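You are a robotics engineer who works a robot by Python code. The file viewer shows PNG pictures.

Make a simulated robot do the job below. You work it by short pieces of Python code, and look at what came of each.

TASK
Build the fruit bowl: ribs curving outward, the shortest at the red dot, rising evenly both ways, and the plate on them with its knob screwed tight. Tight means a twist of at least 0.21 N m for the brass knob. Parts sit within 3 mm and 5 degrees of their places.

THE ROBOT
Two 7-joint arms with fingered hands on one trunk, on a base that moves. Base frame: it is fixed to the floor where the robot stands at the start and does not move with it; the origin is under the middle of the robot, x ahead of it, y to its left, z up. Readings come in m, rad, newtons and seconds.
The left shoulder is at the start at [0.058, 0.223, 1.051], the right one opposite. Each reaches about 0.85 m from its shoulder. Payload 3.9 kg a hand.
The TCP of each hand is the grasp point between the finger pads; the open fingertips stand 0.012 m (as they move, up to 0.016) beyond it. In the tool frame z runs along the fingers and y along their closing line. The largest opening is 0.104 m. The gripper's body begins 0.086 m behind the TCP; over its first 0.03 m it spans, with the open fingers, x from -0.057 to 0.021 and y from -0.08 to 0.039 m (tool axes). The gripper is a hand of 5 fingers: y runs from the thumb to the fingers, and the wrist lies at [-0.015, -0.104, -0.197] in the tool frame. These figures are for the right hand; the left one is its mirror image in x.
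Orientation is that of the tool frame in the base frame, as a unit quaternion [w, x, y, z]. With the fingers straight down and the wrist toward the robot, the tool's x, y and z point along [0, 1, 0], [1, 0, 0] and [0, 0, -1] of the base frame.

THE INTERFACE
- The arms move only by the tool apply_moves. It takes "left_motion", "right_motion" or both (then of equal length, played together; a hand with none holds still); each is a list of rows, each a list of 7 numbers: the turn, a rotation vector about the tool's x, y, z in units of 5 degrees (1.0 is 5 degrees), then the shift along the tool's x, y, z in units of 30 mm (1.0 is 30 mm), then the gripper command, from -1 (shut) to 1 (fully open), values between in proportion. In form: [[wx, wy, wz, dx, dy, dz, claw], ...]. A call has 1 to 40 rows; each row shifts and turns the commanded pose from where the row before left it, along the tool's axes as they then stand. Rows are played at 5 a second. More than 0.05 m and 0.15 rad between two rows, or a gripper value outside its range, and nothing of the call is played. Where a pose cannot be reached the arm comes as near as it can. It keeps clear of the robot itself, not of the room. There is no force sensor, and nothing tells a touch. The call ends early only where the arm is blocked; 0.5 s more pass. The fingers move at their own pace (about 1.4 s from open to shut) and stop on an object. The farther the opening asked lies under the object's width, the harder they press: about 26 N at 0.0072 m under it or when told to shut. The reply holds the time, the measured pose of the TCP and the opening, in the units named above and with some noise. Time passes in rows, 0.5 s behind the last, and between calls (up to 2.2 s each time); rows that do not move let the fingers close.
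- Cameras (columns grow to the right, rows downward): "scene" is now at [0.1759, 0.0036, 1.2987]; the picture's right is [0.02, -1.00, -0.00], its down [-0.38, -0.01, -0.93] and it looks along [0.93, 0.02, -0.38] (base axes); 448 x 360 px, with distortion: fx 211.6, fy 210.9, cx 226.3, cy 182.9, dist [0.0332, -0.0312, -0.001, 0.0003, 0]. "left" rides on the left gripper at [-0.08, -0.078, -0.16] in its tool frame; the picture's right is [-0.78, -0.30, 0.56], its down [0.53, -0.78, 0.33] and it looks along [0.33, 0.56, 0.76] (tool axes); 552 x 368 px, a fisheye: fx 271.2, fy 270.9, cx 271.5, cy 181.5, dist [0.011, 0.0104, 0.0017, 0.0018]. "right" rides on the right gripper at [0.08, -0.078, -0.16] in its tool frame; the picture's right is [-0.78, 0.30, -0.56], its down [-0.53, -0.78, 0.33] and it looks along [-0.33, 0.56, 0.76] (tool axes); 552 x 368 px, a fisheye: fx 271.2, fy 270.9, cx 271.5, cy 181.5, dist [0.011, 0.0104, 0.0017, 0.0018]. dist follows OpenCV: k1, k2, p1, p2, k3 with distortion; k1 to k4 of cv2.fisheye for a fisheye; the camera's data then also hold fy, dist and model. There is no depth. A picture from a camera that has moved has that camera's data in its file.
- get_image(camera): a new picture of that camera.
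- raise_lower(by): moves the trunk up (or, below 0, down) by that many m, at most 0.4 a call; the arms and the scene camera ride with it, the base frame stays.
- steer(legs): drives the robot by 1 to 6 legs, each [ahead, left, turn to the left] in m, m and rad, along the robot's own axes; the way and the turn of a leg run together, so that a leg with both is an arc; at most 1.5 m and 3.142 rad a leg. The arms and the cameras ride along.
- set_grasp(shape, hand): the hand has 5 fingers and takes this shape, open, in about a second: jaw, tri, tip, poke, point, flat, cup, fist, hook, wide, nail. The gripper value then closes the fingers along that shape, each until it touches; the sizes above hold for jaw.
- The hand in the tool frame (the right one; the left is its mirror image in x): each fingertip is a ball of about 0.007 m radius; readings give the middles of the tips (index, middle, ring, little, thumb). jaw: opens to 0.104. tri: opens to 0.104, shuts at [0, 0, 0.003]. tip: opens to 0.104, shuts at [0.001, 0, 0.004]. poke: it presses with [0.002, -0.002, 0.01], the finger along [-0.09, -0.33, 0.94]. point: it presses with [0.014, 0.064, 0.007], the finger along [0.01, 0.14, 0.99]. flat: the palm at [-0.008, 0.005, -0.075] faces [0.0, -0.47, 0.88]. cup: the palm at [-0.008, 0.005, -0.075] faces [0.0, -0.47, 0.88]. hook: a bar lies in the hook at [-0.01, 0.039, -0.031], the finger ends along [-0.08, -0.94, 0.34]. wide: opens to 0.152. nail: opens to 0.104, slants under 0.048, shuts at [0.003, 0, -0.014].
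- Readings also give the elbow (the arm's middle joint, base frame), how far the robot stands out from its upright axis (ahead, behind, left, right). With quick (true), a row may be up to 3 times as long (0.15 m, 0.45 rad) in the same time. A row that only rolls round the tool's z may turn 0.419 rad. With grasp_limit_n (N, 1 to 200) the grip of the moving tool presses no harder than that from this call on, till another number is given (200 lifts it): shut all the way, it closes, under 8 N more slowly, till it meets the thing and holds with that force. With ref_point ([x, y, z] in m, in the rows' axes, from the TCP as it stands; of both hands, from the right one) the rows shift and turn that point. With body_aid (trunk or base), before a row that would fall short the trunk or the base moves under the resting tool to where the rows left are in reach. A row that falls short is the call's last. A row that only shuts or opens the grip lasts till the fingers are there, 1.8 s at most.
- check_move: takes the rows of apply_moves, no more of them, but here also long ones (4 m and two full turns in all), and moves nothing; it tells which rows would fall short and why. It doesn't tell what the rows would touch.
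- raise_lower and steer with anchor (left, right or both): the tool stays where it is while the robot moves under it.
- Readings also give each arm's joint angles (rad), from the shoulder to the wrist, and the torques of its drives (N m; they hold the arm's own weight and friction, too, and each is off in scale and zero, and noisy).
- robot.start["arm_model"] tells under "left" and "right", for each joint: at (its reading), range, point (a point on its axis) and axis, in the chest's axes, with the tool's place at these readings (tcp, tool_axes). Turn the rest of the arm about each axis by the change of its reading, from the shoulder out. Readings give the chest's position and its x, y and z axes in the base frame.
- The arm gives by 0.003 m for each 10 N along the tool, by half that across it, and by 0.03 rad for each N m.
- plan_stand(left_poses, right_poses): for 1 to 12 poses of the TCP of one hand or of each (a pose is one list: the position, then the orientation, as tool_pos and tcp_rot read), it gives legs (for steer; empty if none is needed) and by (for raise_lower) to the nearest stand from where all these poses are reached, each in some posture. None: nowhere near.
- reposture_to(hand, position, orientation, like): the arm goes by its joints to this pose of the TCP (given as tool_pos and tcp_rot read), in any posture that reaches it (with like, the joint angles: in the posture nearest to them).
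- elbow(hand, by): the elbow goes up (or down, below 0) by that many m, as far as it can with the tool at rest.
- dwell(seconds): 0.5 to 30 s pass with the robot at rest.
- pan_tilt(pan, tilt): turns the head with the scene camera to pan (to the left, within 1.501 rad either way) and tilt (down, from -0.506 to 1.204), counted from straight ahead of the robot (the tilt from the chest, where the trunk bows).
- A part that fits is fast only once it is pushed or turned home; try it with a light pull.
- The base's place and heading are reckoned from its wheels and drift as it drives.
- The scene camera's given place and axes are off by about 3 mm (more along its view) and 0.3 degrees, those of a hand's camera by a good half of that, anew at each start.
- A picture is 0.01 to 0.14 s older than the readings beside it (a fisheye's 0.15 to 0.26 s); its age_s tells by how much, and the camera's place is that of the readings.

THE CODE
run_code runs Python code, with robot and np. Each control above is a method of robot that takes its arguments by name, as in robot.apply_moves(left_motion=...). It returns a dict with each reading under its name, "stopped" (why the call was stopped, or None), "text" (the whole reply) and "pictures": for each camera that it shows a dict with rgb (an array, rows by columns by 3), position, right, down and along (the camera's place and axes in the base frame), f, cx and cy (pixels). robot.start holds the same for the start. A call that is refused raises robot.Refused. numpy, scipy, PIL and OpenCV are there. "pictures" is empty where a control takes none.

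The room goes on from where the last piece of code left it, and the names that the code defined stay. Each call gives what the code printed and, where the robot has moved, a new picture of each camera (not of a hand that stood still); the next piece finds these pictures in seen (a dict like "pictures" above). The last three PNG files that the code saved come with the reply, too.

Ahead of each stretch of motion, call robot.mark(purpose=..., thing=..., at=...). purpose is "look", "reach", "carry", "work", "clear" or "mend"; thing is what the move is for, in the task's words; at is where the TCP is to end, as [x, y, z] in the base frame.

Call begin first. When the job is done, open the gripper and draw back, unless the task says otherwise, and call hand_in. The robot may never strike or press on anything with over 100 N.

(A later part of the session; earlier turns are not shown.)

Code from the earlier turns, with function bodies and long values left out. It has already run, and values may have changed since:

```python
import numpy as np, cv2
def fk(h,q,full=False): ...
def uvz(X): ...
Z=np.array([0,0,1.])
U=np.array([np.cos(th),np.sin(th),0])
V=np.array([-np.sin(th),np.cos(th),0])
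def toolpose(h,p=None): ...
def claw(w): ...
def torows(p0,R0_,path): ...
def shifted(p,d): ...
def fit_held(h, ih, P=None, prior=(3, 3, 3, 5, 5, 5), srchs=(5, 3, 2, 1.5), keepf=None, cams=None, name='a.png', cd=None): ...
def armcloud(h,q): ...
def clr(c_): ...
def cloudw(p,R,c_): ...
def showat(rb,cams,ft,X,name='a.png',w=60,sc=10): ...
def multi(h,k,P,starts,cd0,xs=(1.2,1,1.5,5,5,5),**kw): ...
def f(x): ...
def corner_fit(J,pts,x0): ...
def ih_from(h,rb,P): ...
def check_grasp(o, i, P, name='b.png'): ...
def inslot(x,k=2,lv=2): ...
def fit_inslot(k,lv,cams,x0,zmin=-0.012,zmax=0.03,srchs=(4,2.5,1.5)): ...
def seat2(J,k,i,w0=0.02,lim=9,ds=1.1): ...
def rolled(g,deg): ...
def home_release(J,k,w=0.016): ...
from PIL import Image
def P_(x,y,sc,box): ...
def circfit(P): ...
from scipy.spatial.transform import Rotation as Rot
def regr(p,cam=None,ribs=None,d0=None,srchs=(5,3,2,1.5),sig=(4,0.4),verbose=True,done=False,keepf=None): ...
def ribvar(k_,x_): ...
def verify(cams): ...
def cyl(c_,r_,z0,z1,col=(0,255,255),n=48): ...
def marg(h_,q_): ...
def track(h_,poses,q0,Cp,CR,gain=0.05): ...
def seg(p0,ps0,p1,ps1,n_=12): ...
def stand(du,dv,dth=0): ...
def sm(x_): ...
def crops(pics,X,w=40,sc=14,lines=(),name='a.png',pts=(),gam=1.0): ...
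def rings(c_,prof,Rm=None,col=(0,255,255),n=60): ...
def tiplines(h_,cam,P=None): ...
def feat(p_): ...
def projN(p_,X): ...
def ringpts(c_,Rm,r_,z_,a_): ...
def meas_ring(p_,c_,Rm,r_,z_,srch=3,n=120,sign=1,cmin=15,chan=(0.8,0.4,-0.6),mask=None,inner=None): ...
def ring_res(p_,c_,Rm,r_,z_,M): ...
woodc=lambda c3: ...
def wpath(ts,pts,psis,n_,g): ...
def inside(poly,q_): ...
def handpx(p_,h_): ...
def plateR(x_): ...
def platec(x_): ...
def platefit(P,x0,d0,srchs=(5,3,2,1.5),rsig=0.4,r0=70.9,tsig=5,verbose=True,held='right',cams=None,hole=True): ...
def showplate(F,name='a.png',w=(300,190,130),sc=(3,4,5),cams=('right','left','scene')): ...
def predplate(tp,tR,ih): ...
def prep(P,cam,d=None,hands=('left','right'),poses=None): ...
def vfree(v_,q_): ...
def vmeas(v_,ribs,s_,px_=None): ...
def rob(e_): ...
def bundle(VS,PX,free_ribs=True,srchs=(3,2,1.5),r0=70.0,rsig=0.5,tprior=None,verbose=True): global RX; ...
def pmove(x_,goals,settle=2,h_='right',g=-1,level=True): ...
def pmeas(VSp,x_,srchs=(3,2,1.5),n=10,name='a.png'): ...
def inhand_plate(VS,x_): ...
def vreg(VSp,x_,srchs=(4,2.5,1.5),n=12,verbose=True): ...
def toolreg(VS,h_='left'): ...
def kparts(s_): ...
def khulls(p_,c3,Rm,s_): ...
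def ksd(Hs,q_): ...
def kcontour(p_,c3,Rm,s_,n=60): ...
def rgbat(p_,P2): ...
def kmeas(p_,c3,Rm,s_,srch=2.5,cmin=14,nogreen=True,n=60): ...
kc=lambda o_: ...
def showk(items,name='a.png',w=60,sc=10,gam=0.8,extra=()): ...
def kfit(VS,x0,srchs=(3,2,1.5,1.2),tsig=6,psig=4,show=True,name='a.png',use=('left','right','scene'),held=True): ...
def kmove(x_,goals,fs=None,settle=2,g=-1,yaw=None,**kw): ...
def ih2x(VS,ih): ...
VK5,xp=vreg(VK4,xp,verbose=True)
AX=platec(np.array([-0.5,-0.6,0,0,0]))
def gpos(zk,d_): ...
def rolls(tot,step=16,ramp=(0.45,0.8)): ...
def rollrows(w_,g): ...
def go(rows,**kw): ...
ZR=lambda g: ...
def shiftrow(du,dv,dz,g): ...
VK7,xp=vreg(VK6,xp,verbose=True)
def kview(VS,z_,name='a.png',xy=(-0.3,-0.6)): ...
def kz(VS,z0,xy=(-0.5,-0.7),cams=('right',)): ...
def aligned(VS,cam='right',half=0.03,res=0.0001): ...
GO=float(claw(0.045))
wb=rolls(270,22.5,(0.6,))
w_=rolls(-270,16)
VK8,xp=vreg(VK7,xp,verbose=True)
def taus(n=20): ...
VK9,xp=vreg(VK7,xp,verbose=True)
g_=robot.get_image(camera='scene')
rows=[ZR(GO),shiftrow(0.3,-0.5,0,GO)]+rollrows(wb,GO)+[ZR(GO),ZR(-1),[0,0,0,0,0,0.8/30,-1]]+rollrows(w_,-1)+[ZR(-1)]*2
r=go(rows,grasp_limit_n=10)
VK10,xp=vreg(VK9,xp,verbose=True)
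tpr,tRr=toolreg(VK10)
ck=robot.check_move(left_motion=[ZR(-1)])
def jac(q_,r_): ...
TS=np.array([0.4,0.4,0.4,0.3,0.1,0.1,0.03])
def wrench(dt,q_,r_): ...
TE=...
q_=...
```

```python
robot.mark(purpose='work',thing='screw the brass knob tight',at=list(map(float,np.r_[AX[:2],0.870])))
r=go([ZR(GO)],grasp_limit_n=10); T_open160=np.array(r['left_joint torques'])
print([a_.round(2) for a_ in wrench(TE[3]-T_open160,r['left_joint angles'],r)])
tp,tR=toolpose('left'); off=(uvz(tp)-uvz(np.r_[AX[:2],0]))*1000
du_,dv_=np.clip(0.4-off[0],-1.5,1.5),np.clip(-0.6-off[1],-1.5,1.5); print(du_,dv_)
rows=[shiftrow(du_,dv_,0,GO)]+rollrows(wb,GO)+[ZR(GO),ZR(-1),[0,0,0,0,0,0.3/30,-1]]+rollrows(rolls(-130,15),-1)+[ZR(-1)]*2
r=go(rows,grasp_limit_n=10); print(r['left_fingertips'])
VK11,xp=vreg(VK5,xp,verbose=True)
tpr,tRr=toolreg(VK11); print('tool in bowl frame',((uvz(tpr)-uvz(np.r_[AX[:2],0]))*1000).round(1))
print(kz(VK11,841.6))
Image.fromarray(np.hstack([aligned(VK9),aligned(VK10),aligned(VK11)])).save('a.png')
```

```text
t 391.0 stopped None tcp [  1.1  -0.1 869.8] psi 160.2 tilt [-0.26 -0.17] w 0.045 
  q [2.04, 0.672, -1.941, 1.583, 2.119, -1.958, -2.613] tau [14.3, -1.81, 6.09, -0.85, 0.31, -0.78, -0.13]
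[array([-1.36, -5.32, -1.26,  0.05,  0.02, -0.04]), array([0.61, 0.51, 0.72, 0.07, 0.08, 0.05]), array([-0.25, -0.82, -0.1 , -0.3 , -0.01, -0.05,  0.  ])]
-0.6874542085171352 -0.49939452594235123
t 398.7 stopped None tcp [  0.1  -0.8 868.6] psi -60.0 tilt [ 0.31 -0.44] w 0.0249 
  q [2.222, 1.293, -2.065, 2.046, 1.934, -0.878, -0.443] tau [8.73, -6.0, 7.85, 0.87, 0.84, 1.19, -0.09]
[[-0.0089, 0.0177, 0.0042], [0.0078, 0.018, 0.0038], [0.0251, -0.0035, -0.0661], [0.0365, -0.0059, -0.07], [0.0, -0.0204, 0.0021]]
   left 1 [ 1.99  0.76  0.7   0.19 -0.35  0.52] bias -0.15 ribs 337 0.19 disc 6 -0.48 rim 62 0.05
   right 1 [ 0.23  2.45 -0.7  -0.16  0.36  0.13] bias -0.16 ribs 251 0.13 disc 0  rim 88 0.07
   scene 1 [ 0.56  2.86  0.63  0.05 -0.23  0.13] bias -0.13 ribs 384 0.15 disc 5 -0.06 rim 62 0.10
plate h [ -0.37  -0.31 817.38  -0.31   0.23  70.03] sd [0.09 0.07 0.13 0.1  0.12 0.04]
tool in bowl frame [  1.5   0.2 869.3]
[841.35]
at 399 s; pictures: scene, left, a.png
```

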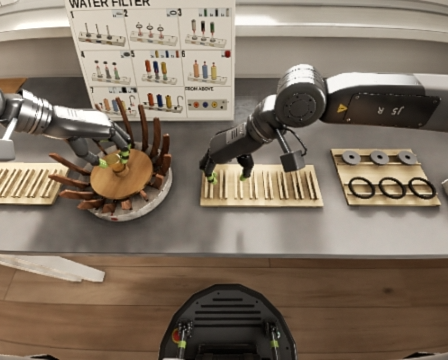

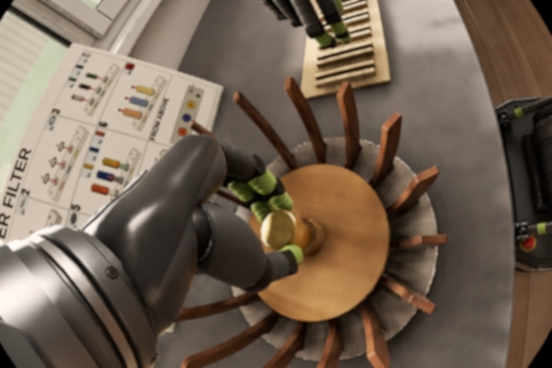

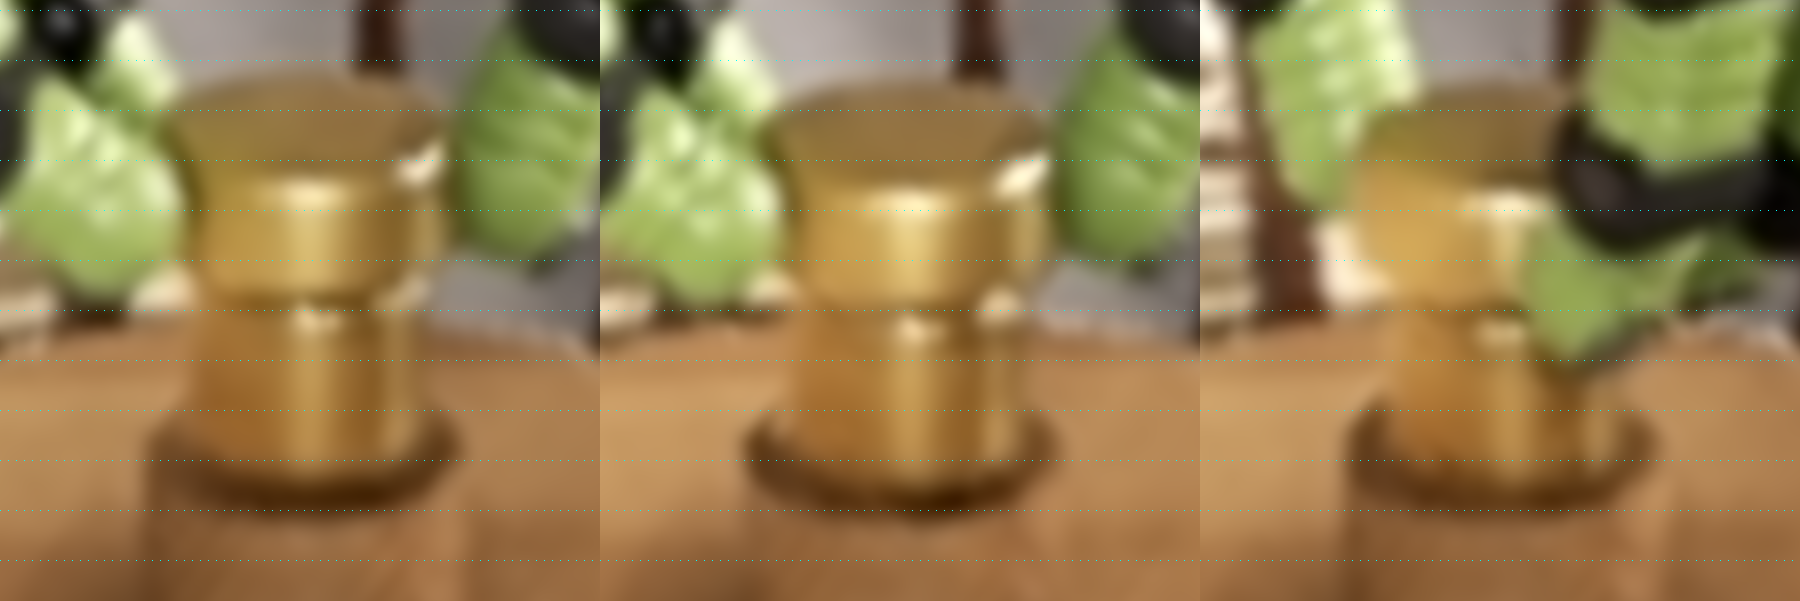

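```python
o_=fk('left',np.array(r['left_joint angles']),True); print([np.shape(a_) for a_ in o_])
GD=[([2.016,-0.227,-1.813,1.436,2.108,-1.998,-2.621],[12.59,1.75,5.74,-1.07,0.26,-0.81,-0.09],0.005),
([1.859,-0.187,-1.665,0.878,1.543,-0.932,0.325],[17.18,0.26,5.68,-0.61,-0.2,0.63,-0.11],0),
([1.803,1.813,-1.56,1.916,2.047,-1.196,-0.85],[3.04,-1.92,7.66,0.31,0.61,0.45,-0.17],1),
([1.74,1.335,-1.464,2.107,1.709,-1.021,-0.124],[9.12,-0.82,7.52,0.2,0.13,0.72,-0.09],1),
([1.833,1.225,-1.536,2.112,1.59,-1.196,0.002],[9.99,-1.61,7.42,-0.25,-0.08,0.63,-0.16],1),
([1.812,1.215,-1.55,2.121,1.539,-1.185,0.017],[9.15,-1.81,6.73,0.17,-0.19,0.54,-0.08],0),
([1.983,0.806,-1.772,2.154,1.319,-1.991,2.475],[11.55,-1.68,5.85,-0.14,-0.56,-0.66,-0.17],0),
([2.04,0.672,-1.941,1.583,2.119,-1.958,-2.613],[14.3,-1.81,6.09,-0.85,0.31,-0.78,-0.13],0),
(robot.start['left_joint angles'],robot.start['left_joint torques'],0)]
AMl=robot.start['arm_model']['left']; P0=np.array(AMl['point']); A0=np.array(AMl['axis']); Q0=np.array(AMl['at'])
def chain(q_):
    Rm=np.eye(3); t_=np.zeros(3); Rs=[]; Ps=[]
    for i_ in range(7):
        Ri=Rot.from_rotvec(A0[i_]/np.linalg.norm(A0[i_])*(q_[i_]-Q0[i_])).as_matrix()
        t_=t_+Rm@(P0[i_]-Ri@P0[i_]); Rm=Rm@Ri; Rs.append(Rm); Ps.append(Rm@P0[i_]+t_)
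    return Rs,Ps,Rm@np.array(AMl['tcp'])+t_
gz=np.array(r['chest axes'])[:,2]
def Vf(q_,kn):
    Rs,Ps,tc=chain(q_)
    return np.r_[gz@Rs[1],gz@Rs[2],gz@Rs[3],gz@Rs[4],gz@Rs[6],gz@Ps[3],gz@Ps[6],kn*(gz@tc)]
def Yg(q_,kn=0):
    q_=np.array(q_,float); Y=np.array([(Vf(q_+1e-5*e_,kn)-Vf(q_-1e-5*e_,kn))/2e-5 for e_ in np.eye(7)])
    return np.c_[Y,np.eye(7)]
sg=np.r_[[0.3]*12,[1.0]*3,40,40,3,0.5,0.5,0.4,0.3,0.1,0.1,0.05]
A=np.vstack([Yg(q_,kn)/TS[:,None] for q_,t_,kn in GD]+[np.diag(1/sg)]); b_=np.r_[np.concatenate([np.array(t_)/TS for q_,t_,kn in GD]),np.zeros(len(sg))]
TH_=np.linalg.lstsq(A,b_,rcond=None)[0]; print(TH_.round(2))
for q_,t_,kn in GD: print((np.array(t_)-Yg(q_,kn)@TH_).round(2))
def wr(r_):
    q_=r_['left_joint angles']; o_=wrench(np.array(r_['left_joint torques'])-Yg(q_)@TH_,q_,r_)
    print('  wrench F',o_[0][:3].round(1),'M',o_[0][3:].round(2),'res',o_[2].round(2)); return o_[0]
wr(r)
for t_ in TE: wr({**r,'left_joint angles':[2.054,0.67,-1.96,1.585,2.126,-1.951,-2.621],'left_joint torques':t_})
```

```text
[(3,), (3, 3), (7, 3), (7, 3)]
[-0.09  0.05  0.05 -0.02  0.01  0.02 -0.02  0.02  0.01  0.07  0.01 -0.02  0.12  0.02 -0.1  24.36 19.56  1.14 -0.62 -0.72  0.23  0.43 -0.   -0.07 -0.11]
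[-0.19  0.03  0.04  0.08  0.02  0.02  0.04]
[ 0.09 -0.08 -0.05  0.06  0.05 -0.01  0.01]
[-0.37 -0.33  0.15 -0.04  0.   -0.05 -0.06]
[ 0.22 -0.09  0.13  0.13  0.05 -0.07  0.02]
[ 0.15 -0.08  0.15 -0.11  0.05  0.06 -0.04]
[-0.35 -0.47 -0.15  0.14 -0.03  0.07  0.04]
[-0.17  0.25 -0.05  0.19 -0.11  0.01 -0.05]
[ 0.21  0.26 -0.02 -0.07 -0.05 -0.08 -0.01]
[ 0.01  0.04  0.03  0.04  0.02 -0.01  0.  ]
  wrench F [ 0.3 -4.2  0.5] M [-0.02 -0.   -0.1 ] res [-0.25  0.26  0.17 -0.02  0.02  0.01 -0.  ]
  wrench F [ 1.2  0.9 -0.4] M [0.02 0.01 0.03] res [-0.3  -0.33  0.2  -0.19 -0.   -0.03  0.  ]
  wrench F [ 0.3  0.  -0.8] M [ 0.04 -0.01 -0.03] res [ 0.25 -0.43 -0.41  0.11 -0.01  0.    0.  ]
  wrench F [-1.5 -1.8 -0.1] M [ 0.02  0.02 -0.05] res [-0.11 -0.5  -0.16 -0.24  0.01 -0.03  0.  ]
  wrench F [-1.3 -4.9 -0.9] M [ 0.04  0.02 -0.05] res [-0.17 -0.63 -0.13 -0.26  0.   -0.04  0.  ]
at 399 s; pictures: none, as the robot has not moved
```

```python
def turn(a_,lim,st=12):
    n_=max(int(np.ceil(abs(a_)/st)),1)
    r=go(rollrows(np.full(n_,a_/n_),-1),grasp_limit_n=lim); w2=wr(r); print('  tips',np.array(r['left_fingertips'])[[0,1,4]].tolist()); return r,w2
r,w2=turn(-36,15)
VK12,xp=vreg(VK11,xp,verbose=True)
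print(kz(VK12,841.4))
Image.fromarray(np.hstack([aligned(VK10),aligned(VK11),aligned(VK12)])).save('a.png')
```

```text
t 399.8 stopped None tcp [  1.5  -1.9 870.4] psi -95.8 tilt [ 0.21 -0.56] w 0.0247 
  q [2.101, 1.138, -1.972, 1.789, 2.309, -1.183, -1.22] tau [10.68, -5.15, 8.26, 0.73, 1.32, 0.78, -0.14]
  wrench F [ 0.6 -4.6  0.2] M [ 0.01 -0.01 -0.04] res [-0.19  0.14  0.4   0.17 -0.03  0.01  0.  ]
  tips [[-0.0078, 0.0184, 0.0035], [0.0088, 0.0179, 0.0036], [-0.0011, -0.0195, 0.0028]]
   left 1 [ 0.67  1.85 -1.48 -0.02 -0.25  0.67] bias -0.23 ribs 323 0.27 disc 9 -0.58 rim 61 0.17
   right 1 [ 0.83  3.01 -1.98 -0.03  0.33  0.11] bias -0.11 ribs 299 0.15 disc 0  rim 91 0.08
   scene 1 [ 0.58  2.72  0.5   0.03 -0.31  0.13] bias -0.13 ribs 401 0.16 disc 1 -0.18 rim 61 0.09
plate h [ -0.22  -0.19 817.06  -0.23   0.14  70.04] sd [0.08 0.08 0.12 0.1  0.12 0.04]
[842.88]
at 400 s; pictures: scene, left, a.png
```

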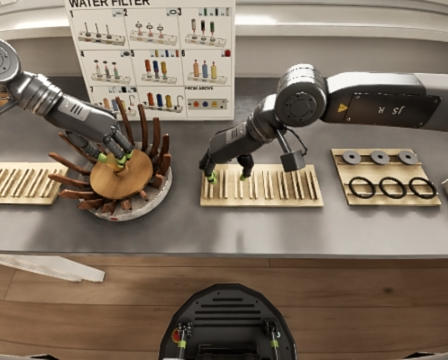

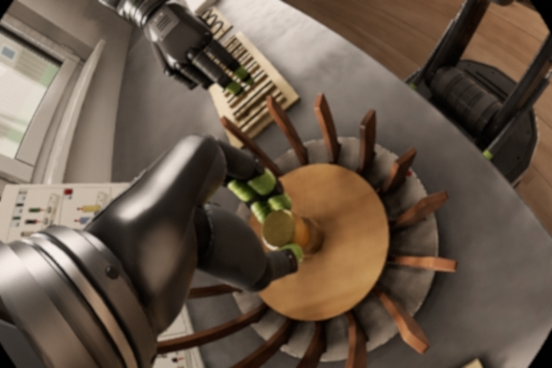

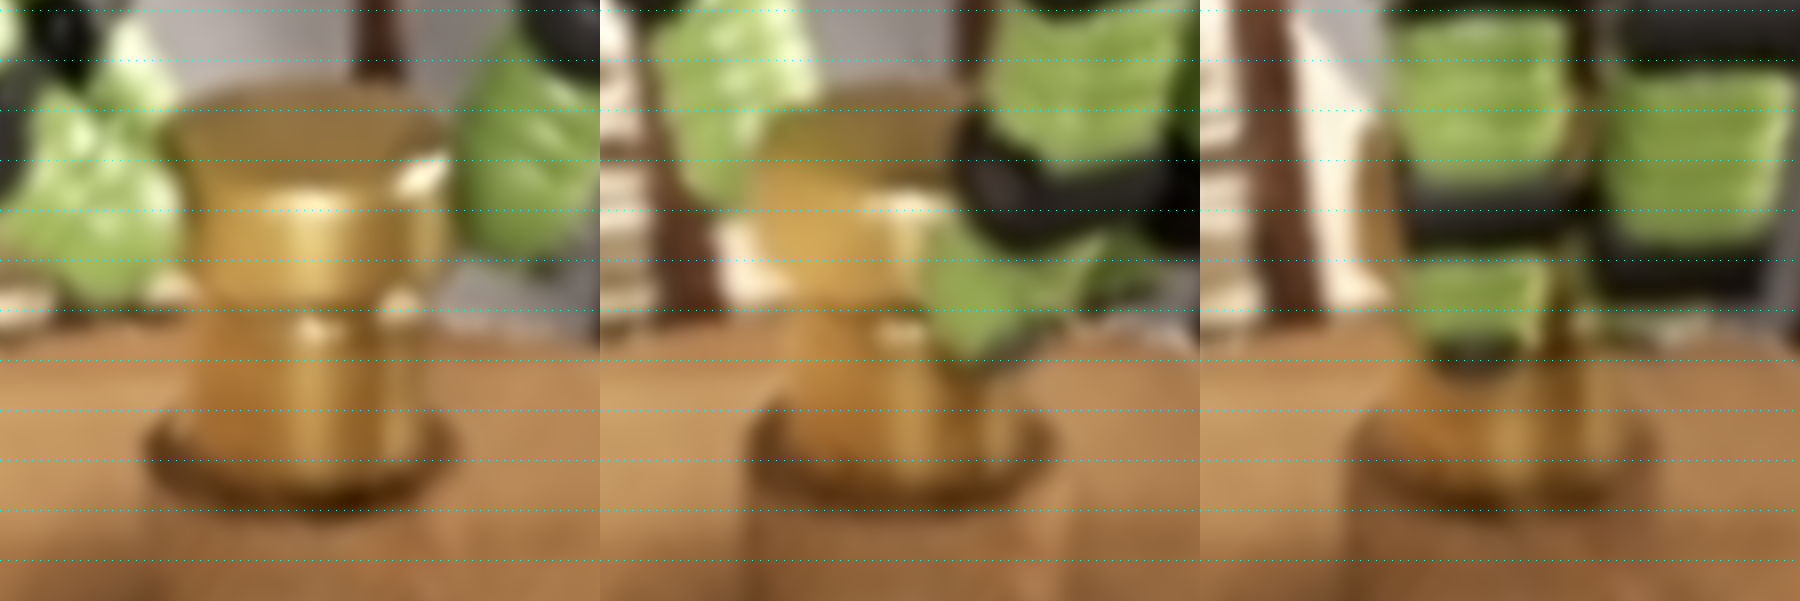

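```python
r=go([shiftrow(0,0.7,0,-1)]+rollrows(np.full(4,-13.),-1),grasp_limit_n=15); w2=wr(r)
if abs(w2[5])<0.17:
    r,w2=turn(-52,15,13)
VK13,xp=vreg(VK10,xp,verbose=True)
print(kz(VK13,841.4))
Image.fromarray(np.hstack([aligned(VK9),aligned(VK10),aligned(VK13)])).save('a.png')
```

```text
t 401.3 stopped None tcp [  0.6   0.2 869.6] psi -147.8 tilt [ 0.3  -0.88] w 0.0249 
  q [2.014, 0.866, -1.909, 1.545, 2.354, -1.682, -1.955] tau [13.01, -4.2, 6.95, -0.07, 1.31, -0.18, -0.21]
  wrench F [-0.9 -3.   0.1] M [ 0.03  0.03 -0.09] res [-0.1  -0.61 -0.08 -0.3   0.   -0.04  0.  ]
t 402.6 stopped None tcp [  0.4  -0.3 868.5] psi 160.2 tilt [-0.29 -0.64] w 0.025 
  q [2.03, 0.675, -1.936, 1.581, 2.117, -1.955, -2.616] tau [13.41, -3.67, 6.56, 0.21, 1.26, -0.82, -0.29]
  wrench F [-3.3 -2.9  0.6] M [ 0.05  0.01 -0.12] res [-0.31 -0.7   0.1  -0.19 -0.02 -0.05  0.  ]
  tips [[-0.0083, 0.0188, 0.004], [0.0078, 0.0182, 0.0035], [-0.0005, -0.0202, 0.0021]]
   left 1 [-0.2  -0.32  0.39  0.   -0.02  0.67] bias -0.21 ribs 405 0.31 disc 5 -0.96 rim 61 0.04
   right 1 [-0.39  1.85 -2.5  -0.11  0.52  0.17] bias -0.21 ribs 242 0.12 disc 0  rim 91 0.08
   scene 1 [ 0.78  2.57  0.31 -0.   -0.26  0.11] bias -0.12 ribs 385 0.16 disc 2 -0.41 rim 53 0.09
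plate h [ -0.39  -0.46 817.39  -0.3    0.13  70.  ] sd [0.08 0.08 0.12 0.1  0.12 0.04]
[841.07]
at 403 s; pictures: scene, left, a.png
```

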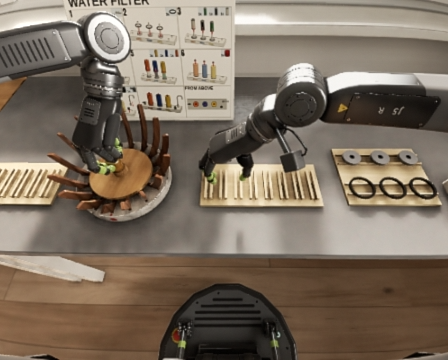

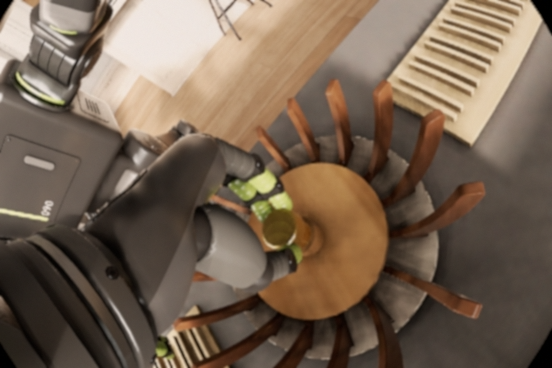

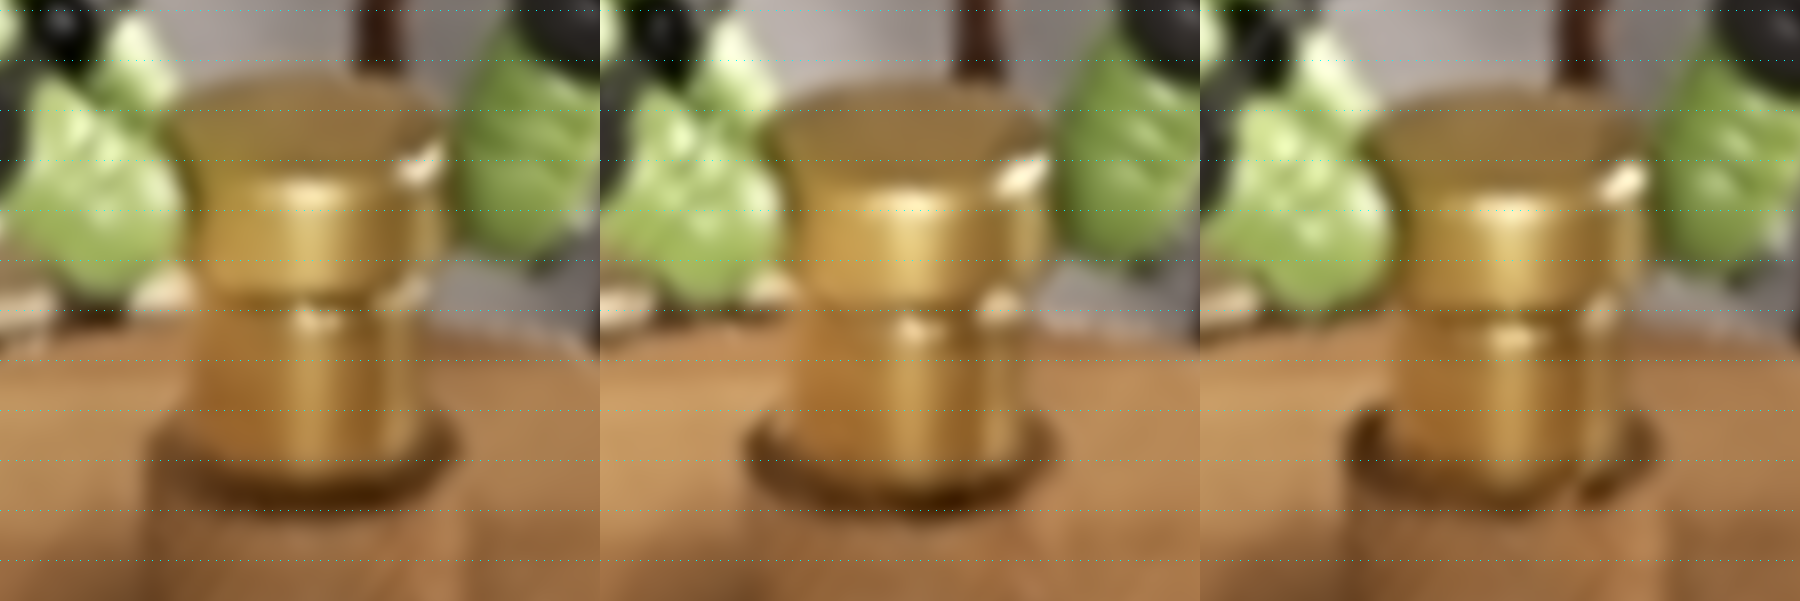

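```python
rows=[ZR(GO),shiftrow(0,0.5,0.3,GO)]+rollrows(rolls(220,22.5,(0.6,)),GO)+[ZR(GO),ZR(-1)]+rollrows(np.array([-6,-11,-11,-7.]),-1)
r=go(rows,grasp_limit_n=18); w2=wr(r); print(np.array(r['left_fingertips'])[[0,1,4]].tolist())
VK14,xp=vreg(VK5,xp,verbose=True)
print(kz(VK14,841.0))
Image.fromarray(np.hstack([aligned(VK10),aligned(VK13),aligned(VK14)])).save('a.png')
```

```text
t 409.9 stopped None tcp [  0.7   0.  870. ] psi -15.0 tilt [0.07 0.16] w 0.0231 
  q [2.072, 1.314, -1.868, 2.314, 1.178, -1.068, 0.848] tau [8.54, -3.57, 7.06, 0.9, -0.17, 0.3, -0.08]
  wrench F [-3.9  0.2  3.5] M [ 0.01 -0.    0.05] res [-0.01 -0.13  0.03  0.06 -0.02 -0.02  0.  ]
[[-0.0092, 0.0187, 0.0041], [0.0103, 0.0178, 0.0041], [-0.0004, -0.0188, 0.0037]]
   left 1 [ 0.21  0.94 -0.39 -0.06 -0.2   0.14] bias -0.13 ribs 416 0.19 disc 9 0.08 rim 61 0.04
   right 1 [ 0.23  2.37 -0.77 -0.19  0.46  0.13] bias -0.17 ribs 253 0.14 disc 0  rim 88 0.08
   scene 1 [ 0.68  2.88  0.4  -0.04 -0.24  0.11] bias -0.14 ribs 409 0.16 disc 5 -0.38 rim 58 0.08
plate h [ -0.57  -0.71 817.71  -0.42   0.22  70.04] sd [0.1  0.09 0.14 0.1  0.12 0.04]
[841.06]
at 410 s; pictures: scene, left, a.png
```

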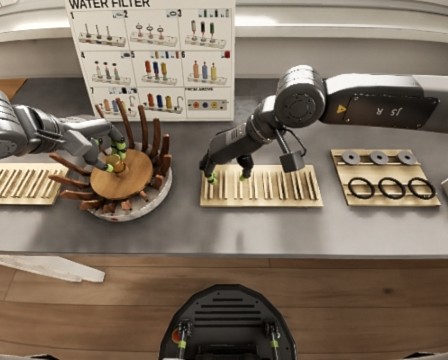

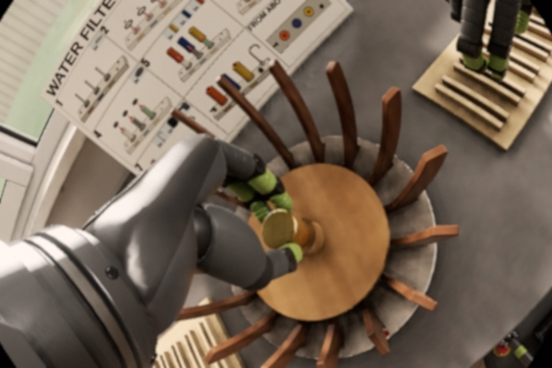

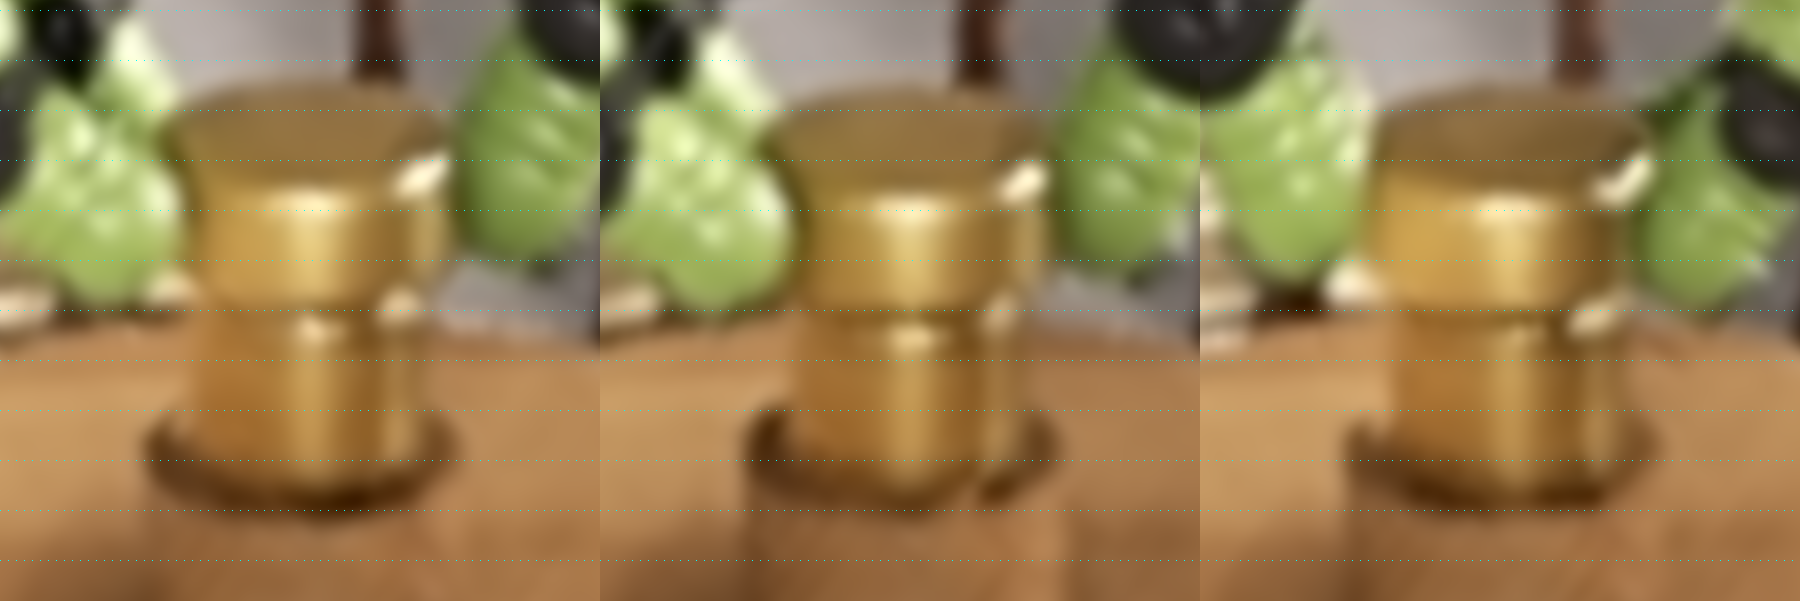

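```python
for i_ in range(4):
    r,w2=turn(-46,18,12)
    if w2[5]<-0.22 or r['stopped']: break
VK15,xp=vreg(VK13 if i_==3 else VK12,xp,verbose=True)
print(kz(VK15,840.8))
Image.fromarray(np.hstack([aligned(VK10),aligned(VK13),aligned(VK15)])).save('a.png')
```

```text
t 411.1 stopped None tcp [ -1.1  -0.1 869.9] psi -60.7 tilt [ 0.02 -0.01] w 0.0227 
  q [2.004, 1.309, -1.826, 2.04, 1.887, -0.944, -0.433] tau [9.68, -4.54, 8.7, 0.78, 1.12, 0.92, -0.05]
  wrench F [-1.6 -2.6  4. ] M [-0.01  0.04 -0.12] res [-0.31 -0.4   0.3  -0.46  0.07 -0.04 -0.  ]
  tips [[-0.0092, 0.0187, 0.0041], [0.0103, 0.0178, 0.0041], [0.0003, -0.0196, 0.003]]
t 412.4 stopped None tcp [  0.1   0.5 871.1] psi -106.6 tilt [-0.13 -0.4 ] w 0.0221 
  q [1.957, 1.1, -1.784, 1.726, 2.293, -1.351, -1.337] tau [11.6, -3.45, 7.45, 0.78, 1.55, -0.42, -0.14]
  wrench F [-2.9 -1.3  2.4] M [-0.    0.03 -0.21] res [-0.05 -0.3  -0.12 -0.3   0.03 -0.03 -0.  ]
  tips [[-0.009, 0.0174, 0.0032], [0.0102, 0.0177, 0.0032], [-0.004, -0.0199, 0.0031]]
t 413.7 stopped None tcp [ -3.6   4.1 871.1] psi -152.7 tilt [-0.8  -0.36] w 0.0202 
  q [1.901, 0.855, -1.758, 1.527, 2.279, -1.791, -1.965] tau [14.89, -6.84, 9.8, 0.34, 2.01, 1.96, -0.72]
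  wrench F [  5.6 -11.7   1.5] M [ 0.05  0.02 -0.25] res [-0.15 -0.6   0.17 -0.14 -0.03 -0.04  0.01]
  tips [[-0.0083, 0.013, 0.0029], [0.0102, 0.0177, 0.0032], [-0.008, -0.0168, 0.002]]
   left 1 [ 0.64 -0.56 -1.41  0.04 -0.53  0.63] bias -0.19 ribs 306 0.24 disc 3 -0.35 rim 60 0.05
   right 1 [ 0.93  3.43 -0.33  0.08  0.24  0.27] bias -0.16 ribs 280 0.14 disc 0  rim 84 0.11
   scene 1 [ 0.81  2.9   0.06  0.01 -0.12  0.24] bias -0.06 ribs 416 0.16 disc 2 -1.03 rim 59 0.07
plate h [ -0.4   -0.25 817.05  -0.23   0.02  70.02] sd [0.07 0.1  0.13 0.11 0.11 0.04]
[839.51]
at 414 s; pictures: scene, left, a.png
```

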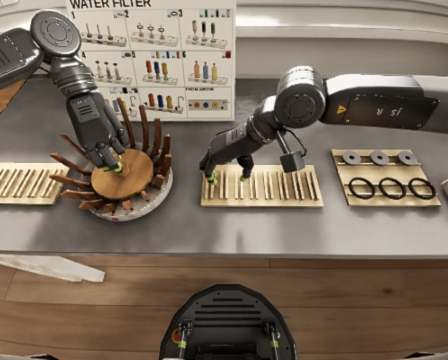

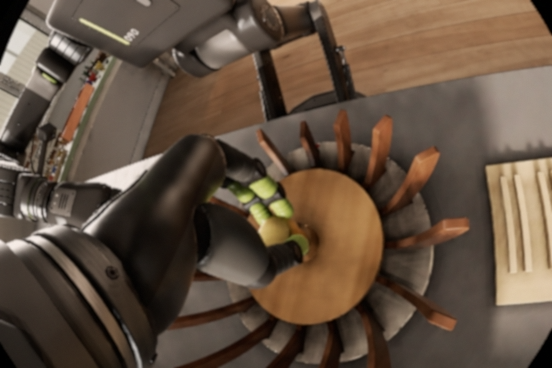

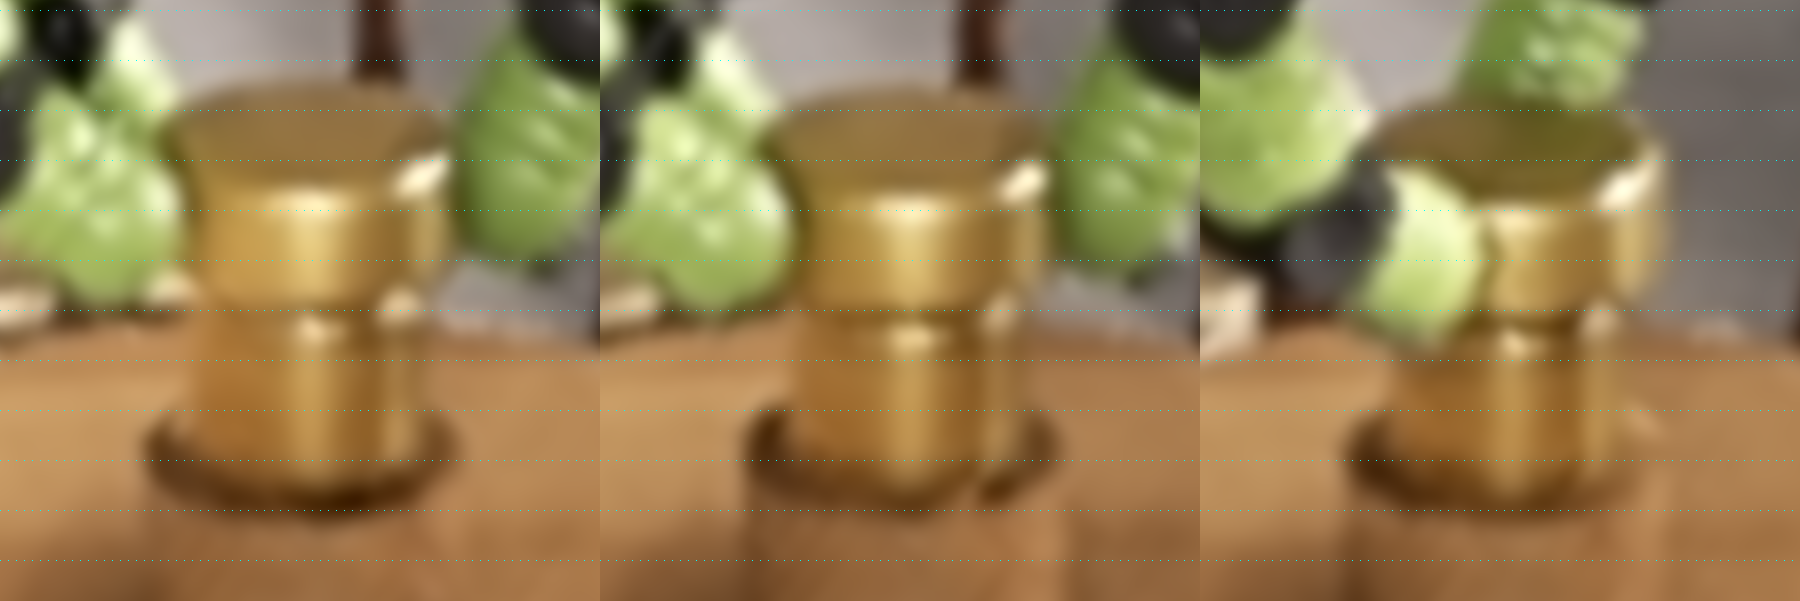

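```python
T_load=np.array(r['left_joint torques'])
r=go([ZR(GO)]); wr(r)
print('held before, by difference',wrench(T_load-np.array(r['left_joint torques']),r['left_joint angles'],r)[0].round(2), np.array(r['left_fingertips'])[[0,1,4]].tolist())
VK16,xp=vreg(VK15,xp,verbose=True)
tpr,tRr=toolreg(VK16); print('tool in bowl frame',((uvz(tpr)-uvz(np.r_[AX[:2],0]))*1000).round(1))
print(kz(VK16,840.6))
Image.fromarray(np.hstack([aligned(VK13),aligned(VK15),aligned(VK16)])).save('a.png')
```

```text
t 416.1 stopped None tcp [ -0.   -0.5 871. ] psi -153.0 tilt [-0.34 -0.31] w 0.045 
  q [1.901, 0.852, -1.756, 1.529, 2.276, -1.784, -1.965] tau [13.23, -1.64, 6.76, -0.24, 0.61, -0.48, -0.17]
  wrench F [-0.1  0.6 -0.2] M [-0.01  0.01 -0.07] res [-0.21  0.02  0.23 -0.09  0.01 -0.01 -0.  ]
held before, by difference [  5.54 -12.26   1.72   0.05   0.01  -0.17] [[-0.0086, 0.0287, 0.0034], [0.0088, 0.0304, 0.0039], [-0.0003, -0.0295, 0.0027]]
   left 1 [-1.11 -0.33 -0.62 -0.13 -0.14  0.07] bias -0.18 ribs 309 0.28 disc 4 -0.62 rim 60 0.05
   right 1 [-0.98  4.52 -0.07 -0.06  0.29  0.26] bias -0.17 ribs 274 0.13 disc 0  rim 89 0.10
   scene 1 [ 0.84  3.03  0.14  0.12 -0.34  0.12] bias -0.09 ribs 428 0.17 disc 3 -0.28 rim 58 0.07
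plate h [ -0.35  -0.22 817.09  -0.14   0.13  70.02] sd [0.07 0.1  0.13 0.11 0.12 0.04]
tool in bowl frame [ -1.2  -1.  870.4]
[840.34]
at 416 s; pictures: scene, left, a.png
```

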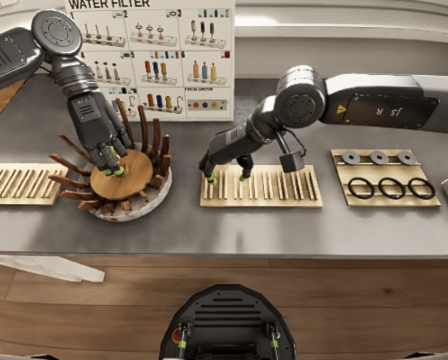

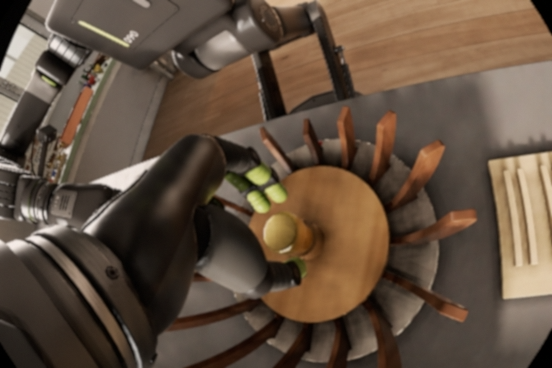

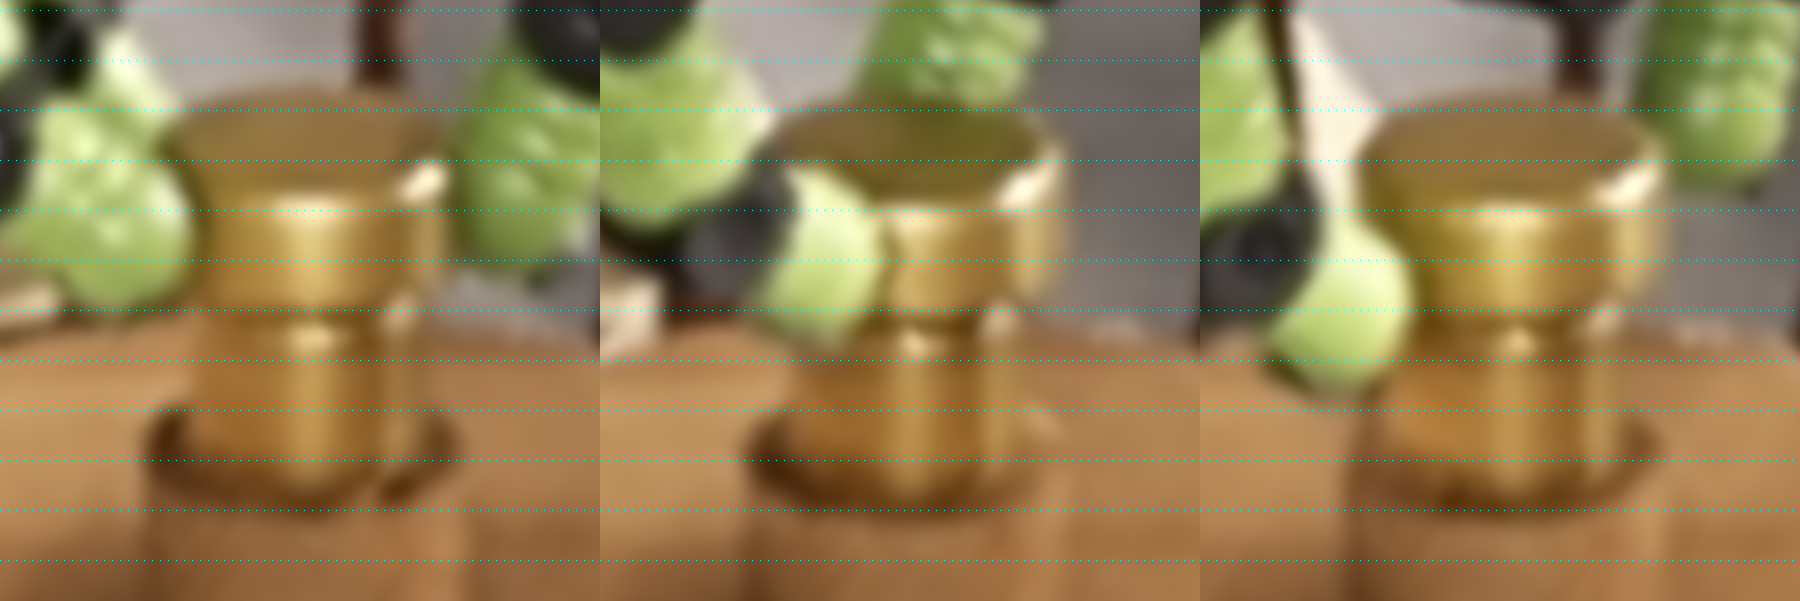

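```python
def turnrows(angs,shifts,g):
    """turns about the stud's axis (anticlockwise positive) with shifts in table mm; from the pose as it stands"""
    p0,R0_=toolpose('left'); path=[]; a_=0; s_=np.zeros(3); c0=p0-R0_@KOFF
    for da,ds in zip(angs,shifts):
        a_+=da; s_=s_+np.array(ds); dR=Rot.from_rotvec(np.radians(a_)*Z).as_matrix()
        path.append((c0+dR@(p0-c0)+(s_[0]*U+s_[1]*V+s_[2]*Z)/1000,dR@R0_,g))
    return [list(map(float,x_)) for x_ in torows(p0,R0_,path)]
KOFF=np.zeros(3)
# wanted: true tool = axis + 2 mm along tool x at psi -105; reported = true - (0.1,1.2)
want=np.array([0.1,0.3])+2.0*np.array([0.966,-0.259])-np.array([0.1,1.2]); print(want)
sh=np.r_[want-np.array([0.0,-0.5]),-1.2]/6
rows=turnrows([8]*6,[sh]*6,GO)+[ZR(GO)]*2
r=go(rows); wr(r); TB=np.array(r['left_joint torques'])-Yg(r['left_joint angles'])@TH_
VK17,xp=vreg(VK12,xp,verbose=True)
tpr,tRr=toolreg(VK17); print('tool in bowl frame',((uvz(tpr)-uvz(np.r_[AX[:2],0]))*1000).round(1),'knob axis in tool',(tRr.T@(platec(np.array([-0.4,-0.3,865,0,0]))-tpr)*1000).round(1))
xk17=kfit(VK17,np.array([-0.4,-0.3,840.3,0,0]),srchs=(2,1.5,1.2),tsig=0.3,psig=np.array([2,2,0.3]))
```

```text
[ 1.932 -1.418]
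t 417.9 stopped None tcp [  1.4  -2.3 869.5] psi -104.8 tilt [ 0.3  -0.51] w 0.045 
  q [1.967, 1.105, -1.803, 1.733, 2.292, -1.319, -1.323] tau [10.95, -3.24, 7.32, -0.55, 0.71, 0.04, -0.18]
  wrench F [0.2 0.1 0. ] M [ 0.    0.04 -0.09] res [-0.29 -0.5   0.19 -0.41  0.02 -0.05  0.  ]
   left 1 [ 1.08  0.9   0.07 -0.09 -0.48  0.17] bias -0.22 ribs 310 0.26 disc 9 -0.13 rim 62 0.15
   right 1 [-0.74  5.08  0.08 -0.01  0.16  0.24] bias -0.12 ribs 302 0.16 disc 0  rim 87 0.11
   scene 1 [ 0.79  2.87  0.2   0.01 -0.27  0.12] bias -0.09 ribs 406 0.18 disc 1 -0.22 rim 57 0.07
plate h [ -0.22  -0.18 816.9   -0.22  -0.06  70.04] sd [0.07 0.09 0.13 0.11 0.13 0.04]
tool in bowl frame [  1.7  -1.2 869.5] knob axis in tool [-2.  -1.   4.5]
knob [ -0.81   1.71 839.93   0.07  -0.19] sd [0.12 0.15 0.18 0.28 0.26] [61, 27, 70] in hand [-3.3 -3.  29.6] [0.7 0.4]
at 418 s; pictures: scene, left, a.png
```

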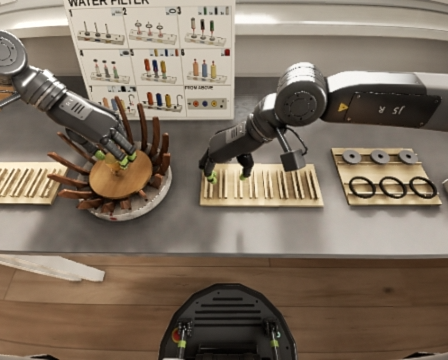

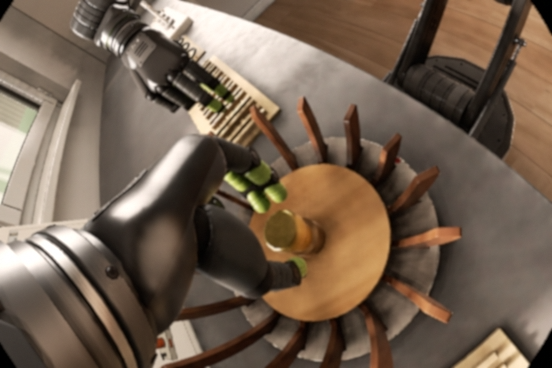

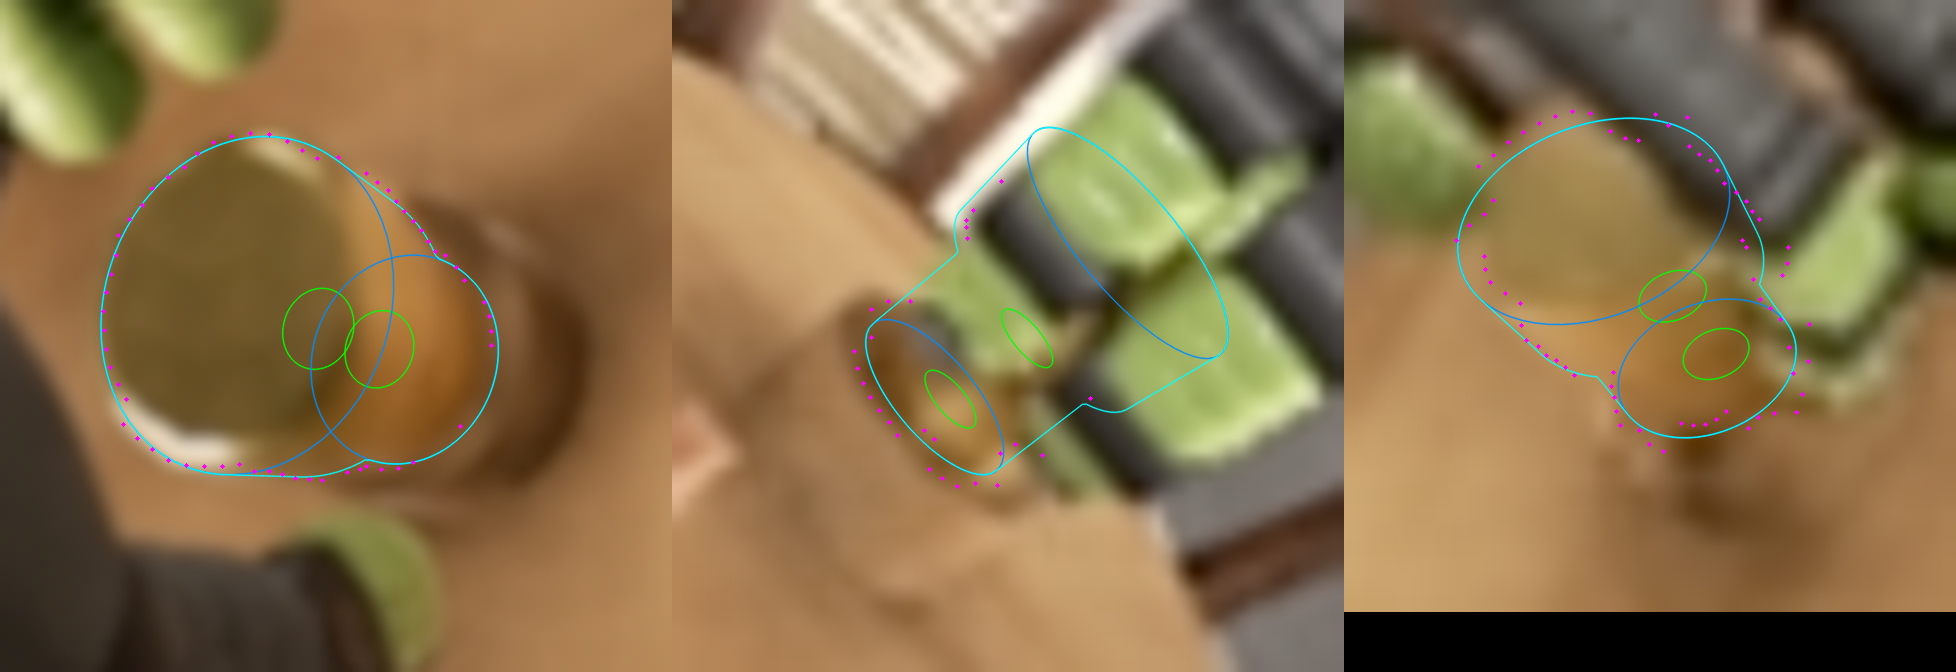

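```python
KOFF=np.array([0.0022,0,0])
def wr2(r_):
    q_=r_['left_joint angles']; o_=wrench(np.array(r_['left_joint torques'])-Yg(q_)@TH_-TB2,q_,r_); tp,tR=toolpose('left')
    Fw=o_[0][0]*U+o_[0][1]*V+o_[0][2]*Z; Ft=tR.T@Fw
    ft=np.array(r_['left_fingertips'])[[0,1,4]]*1000; cc_,rr_=circfit(ft)
    Mk=o_[0][5]-np.cross(tR@np.r_[cc_/1000,0],Fw)[2]
    print('  F tool',Ft.round(1),'M',o_[0][3:].round(2),'twist at knob %.2f'%Mk,'tips',ft.round(1).tolist(),'centre',cc_.round(1),'R %.1f'%rr_); return Mk,Ft,ft,cc_
TB2=(TB+np.array([13.23,-1.64,6.76,-0.24,0.61,-0.48,-0.17])-Yg([1.901,0.852,-1.756,1.529,2.276,-1.784,-1.965])@TH_)/2; print(TB2.round(2))
r=go([[0,0,0,0,-0.9/30,0,float(claw(0.04))],ZR(-1)],grasp_limit_n=27); o_=wr2(r)
r=go(turnrows([-7]*3,[[0,0,0]]*3,-1)); o_=wr2(r)
```

```text
[-0.29 -0.2   0.14 -0.24 -0.05 -0.12 -0.05]
t 420.0 stopped None tcp [  1.7  -1.4 868.7] psi -104.9 tilt [ 0.15 -0.09] w 0.02 
  q [1.967, 1.101, -1.803, 1.73, 2.288, -1.325, -1.319] tau [11.65, -2.38, 7.12, -0.42, 0.58, -0.11, -0.15]
  F tool [-0.6 -1.  -1. ] M [ 0.01 -0.01  0.02] twist at knob 0.02 tips [[-9.4, 18.7, 4.6], [10.9, 15.3, 3.9], [0.6, -19.9, 2.8]] centre [-2.1 -0. ] R 20.1
t 421.1 stopped None tcp [  4.4  -4.3 870.2] psi -125.4 tilt [ 0.52 -0.48] w 0.0195 
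  q [1.915, 0.988, -1.768, 1.616, 2.311, -1.524, -1.616] tau [11.72, -1.36, 5.94, 1.09, 1.12, -2.2, -0.07]
  F tool [-8.1  1.4 -2.1] M [ 0.01  0.01 -0.28] twist at knob -0.29 tips [[-7.9, 19.4, 4.1], [9.3, 13.3, 3.2], [-5.4, -20.4, 2.9]] centre [-5.2 -0.4] R 20.0
at 421 s; pictures: scene, left
```

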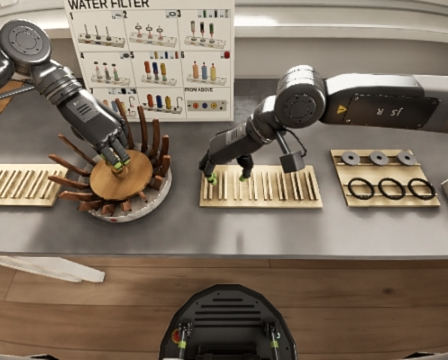

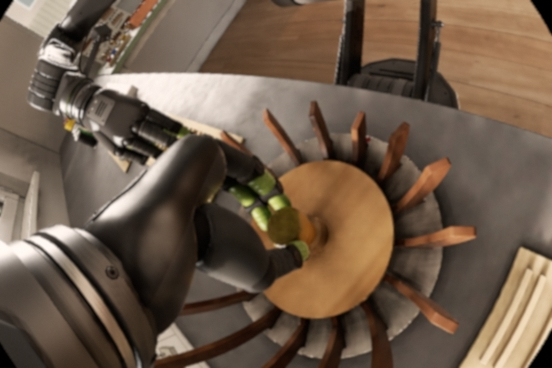

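```python
r=go(turnrows([-6]*2,[[0,0,0]]*2,-1)); o_=wr2(r)
```

```text
t 422.0 stopped None tcp [  3.4  -4.5 870. ] psi -137.2 tilt [ 0.11 -0.61] w 0.0193 
  q [1.894, 0.923, -1.744, 1.564, 2.302, -1.644, -1.766] tau [12.15, -0.89, 5.45, 1.1, 0.79, -2.53, -0.1]
  F tool [-8.6  2.2 -1.4] M [ 0.04  0.   -0.37] twist at knob -0.37 tips [[-7.9, 19.4, 4.1], [9.3, 13.3, 3.2], [-3.5, -19.1, 3.2]] centre [-5.   0.2] R 19.4
at 422 s; pictures: scene, left
```

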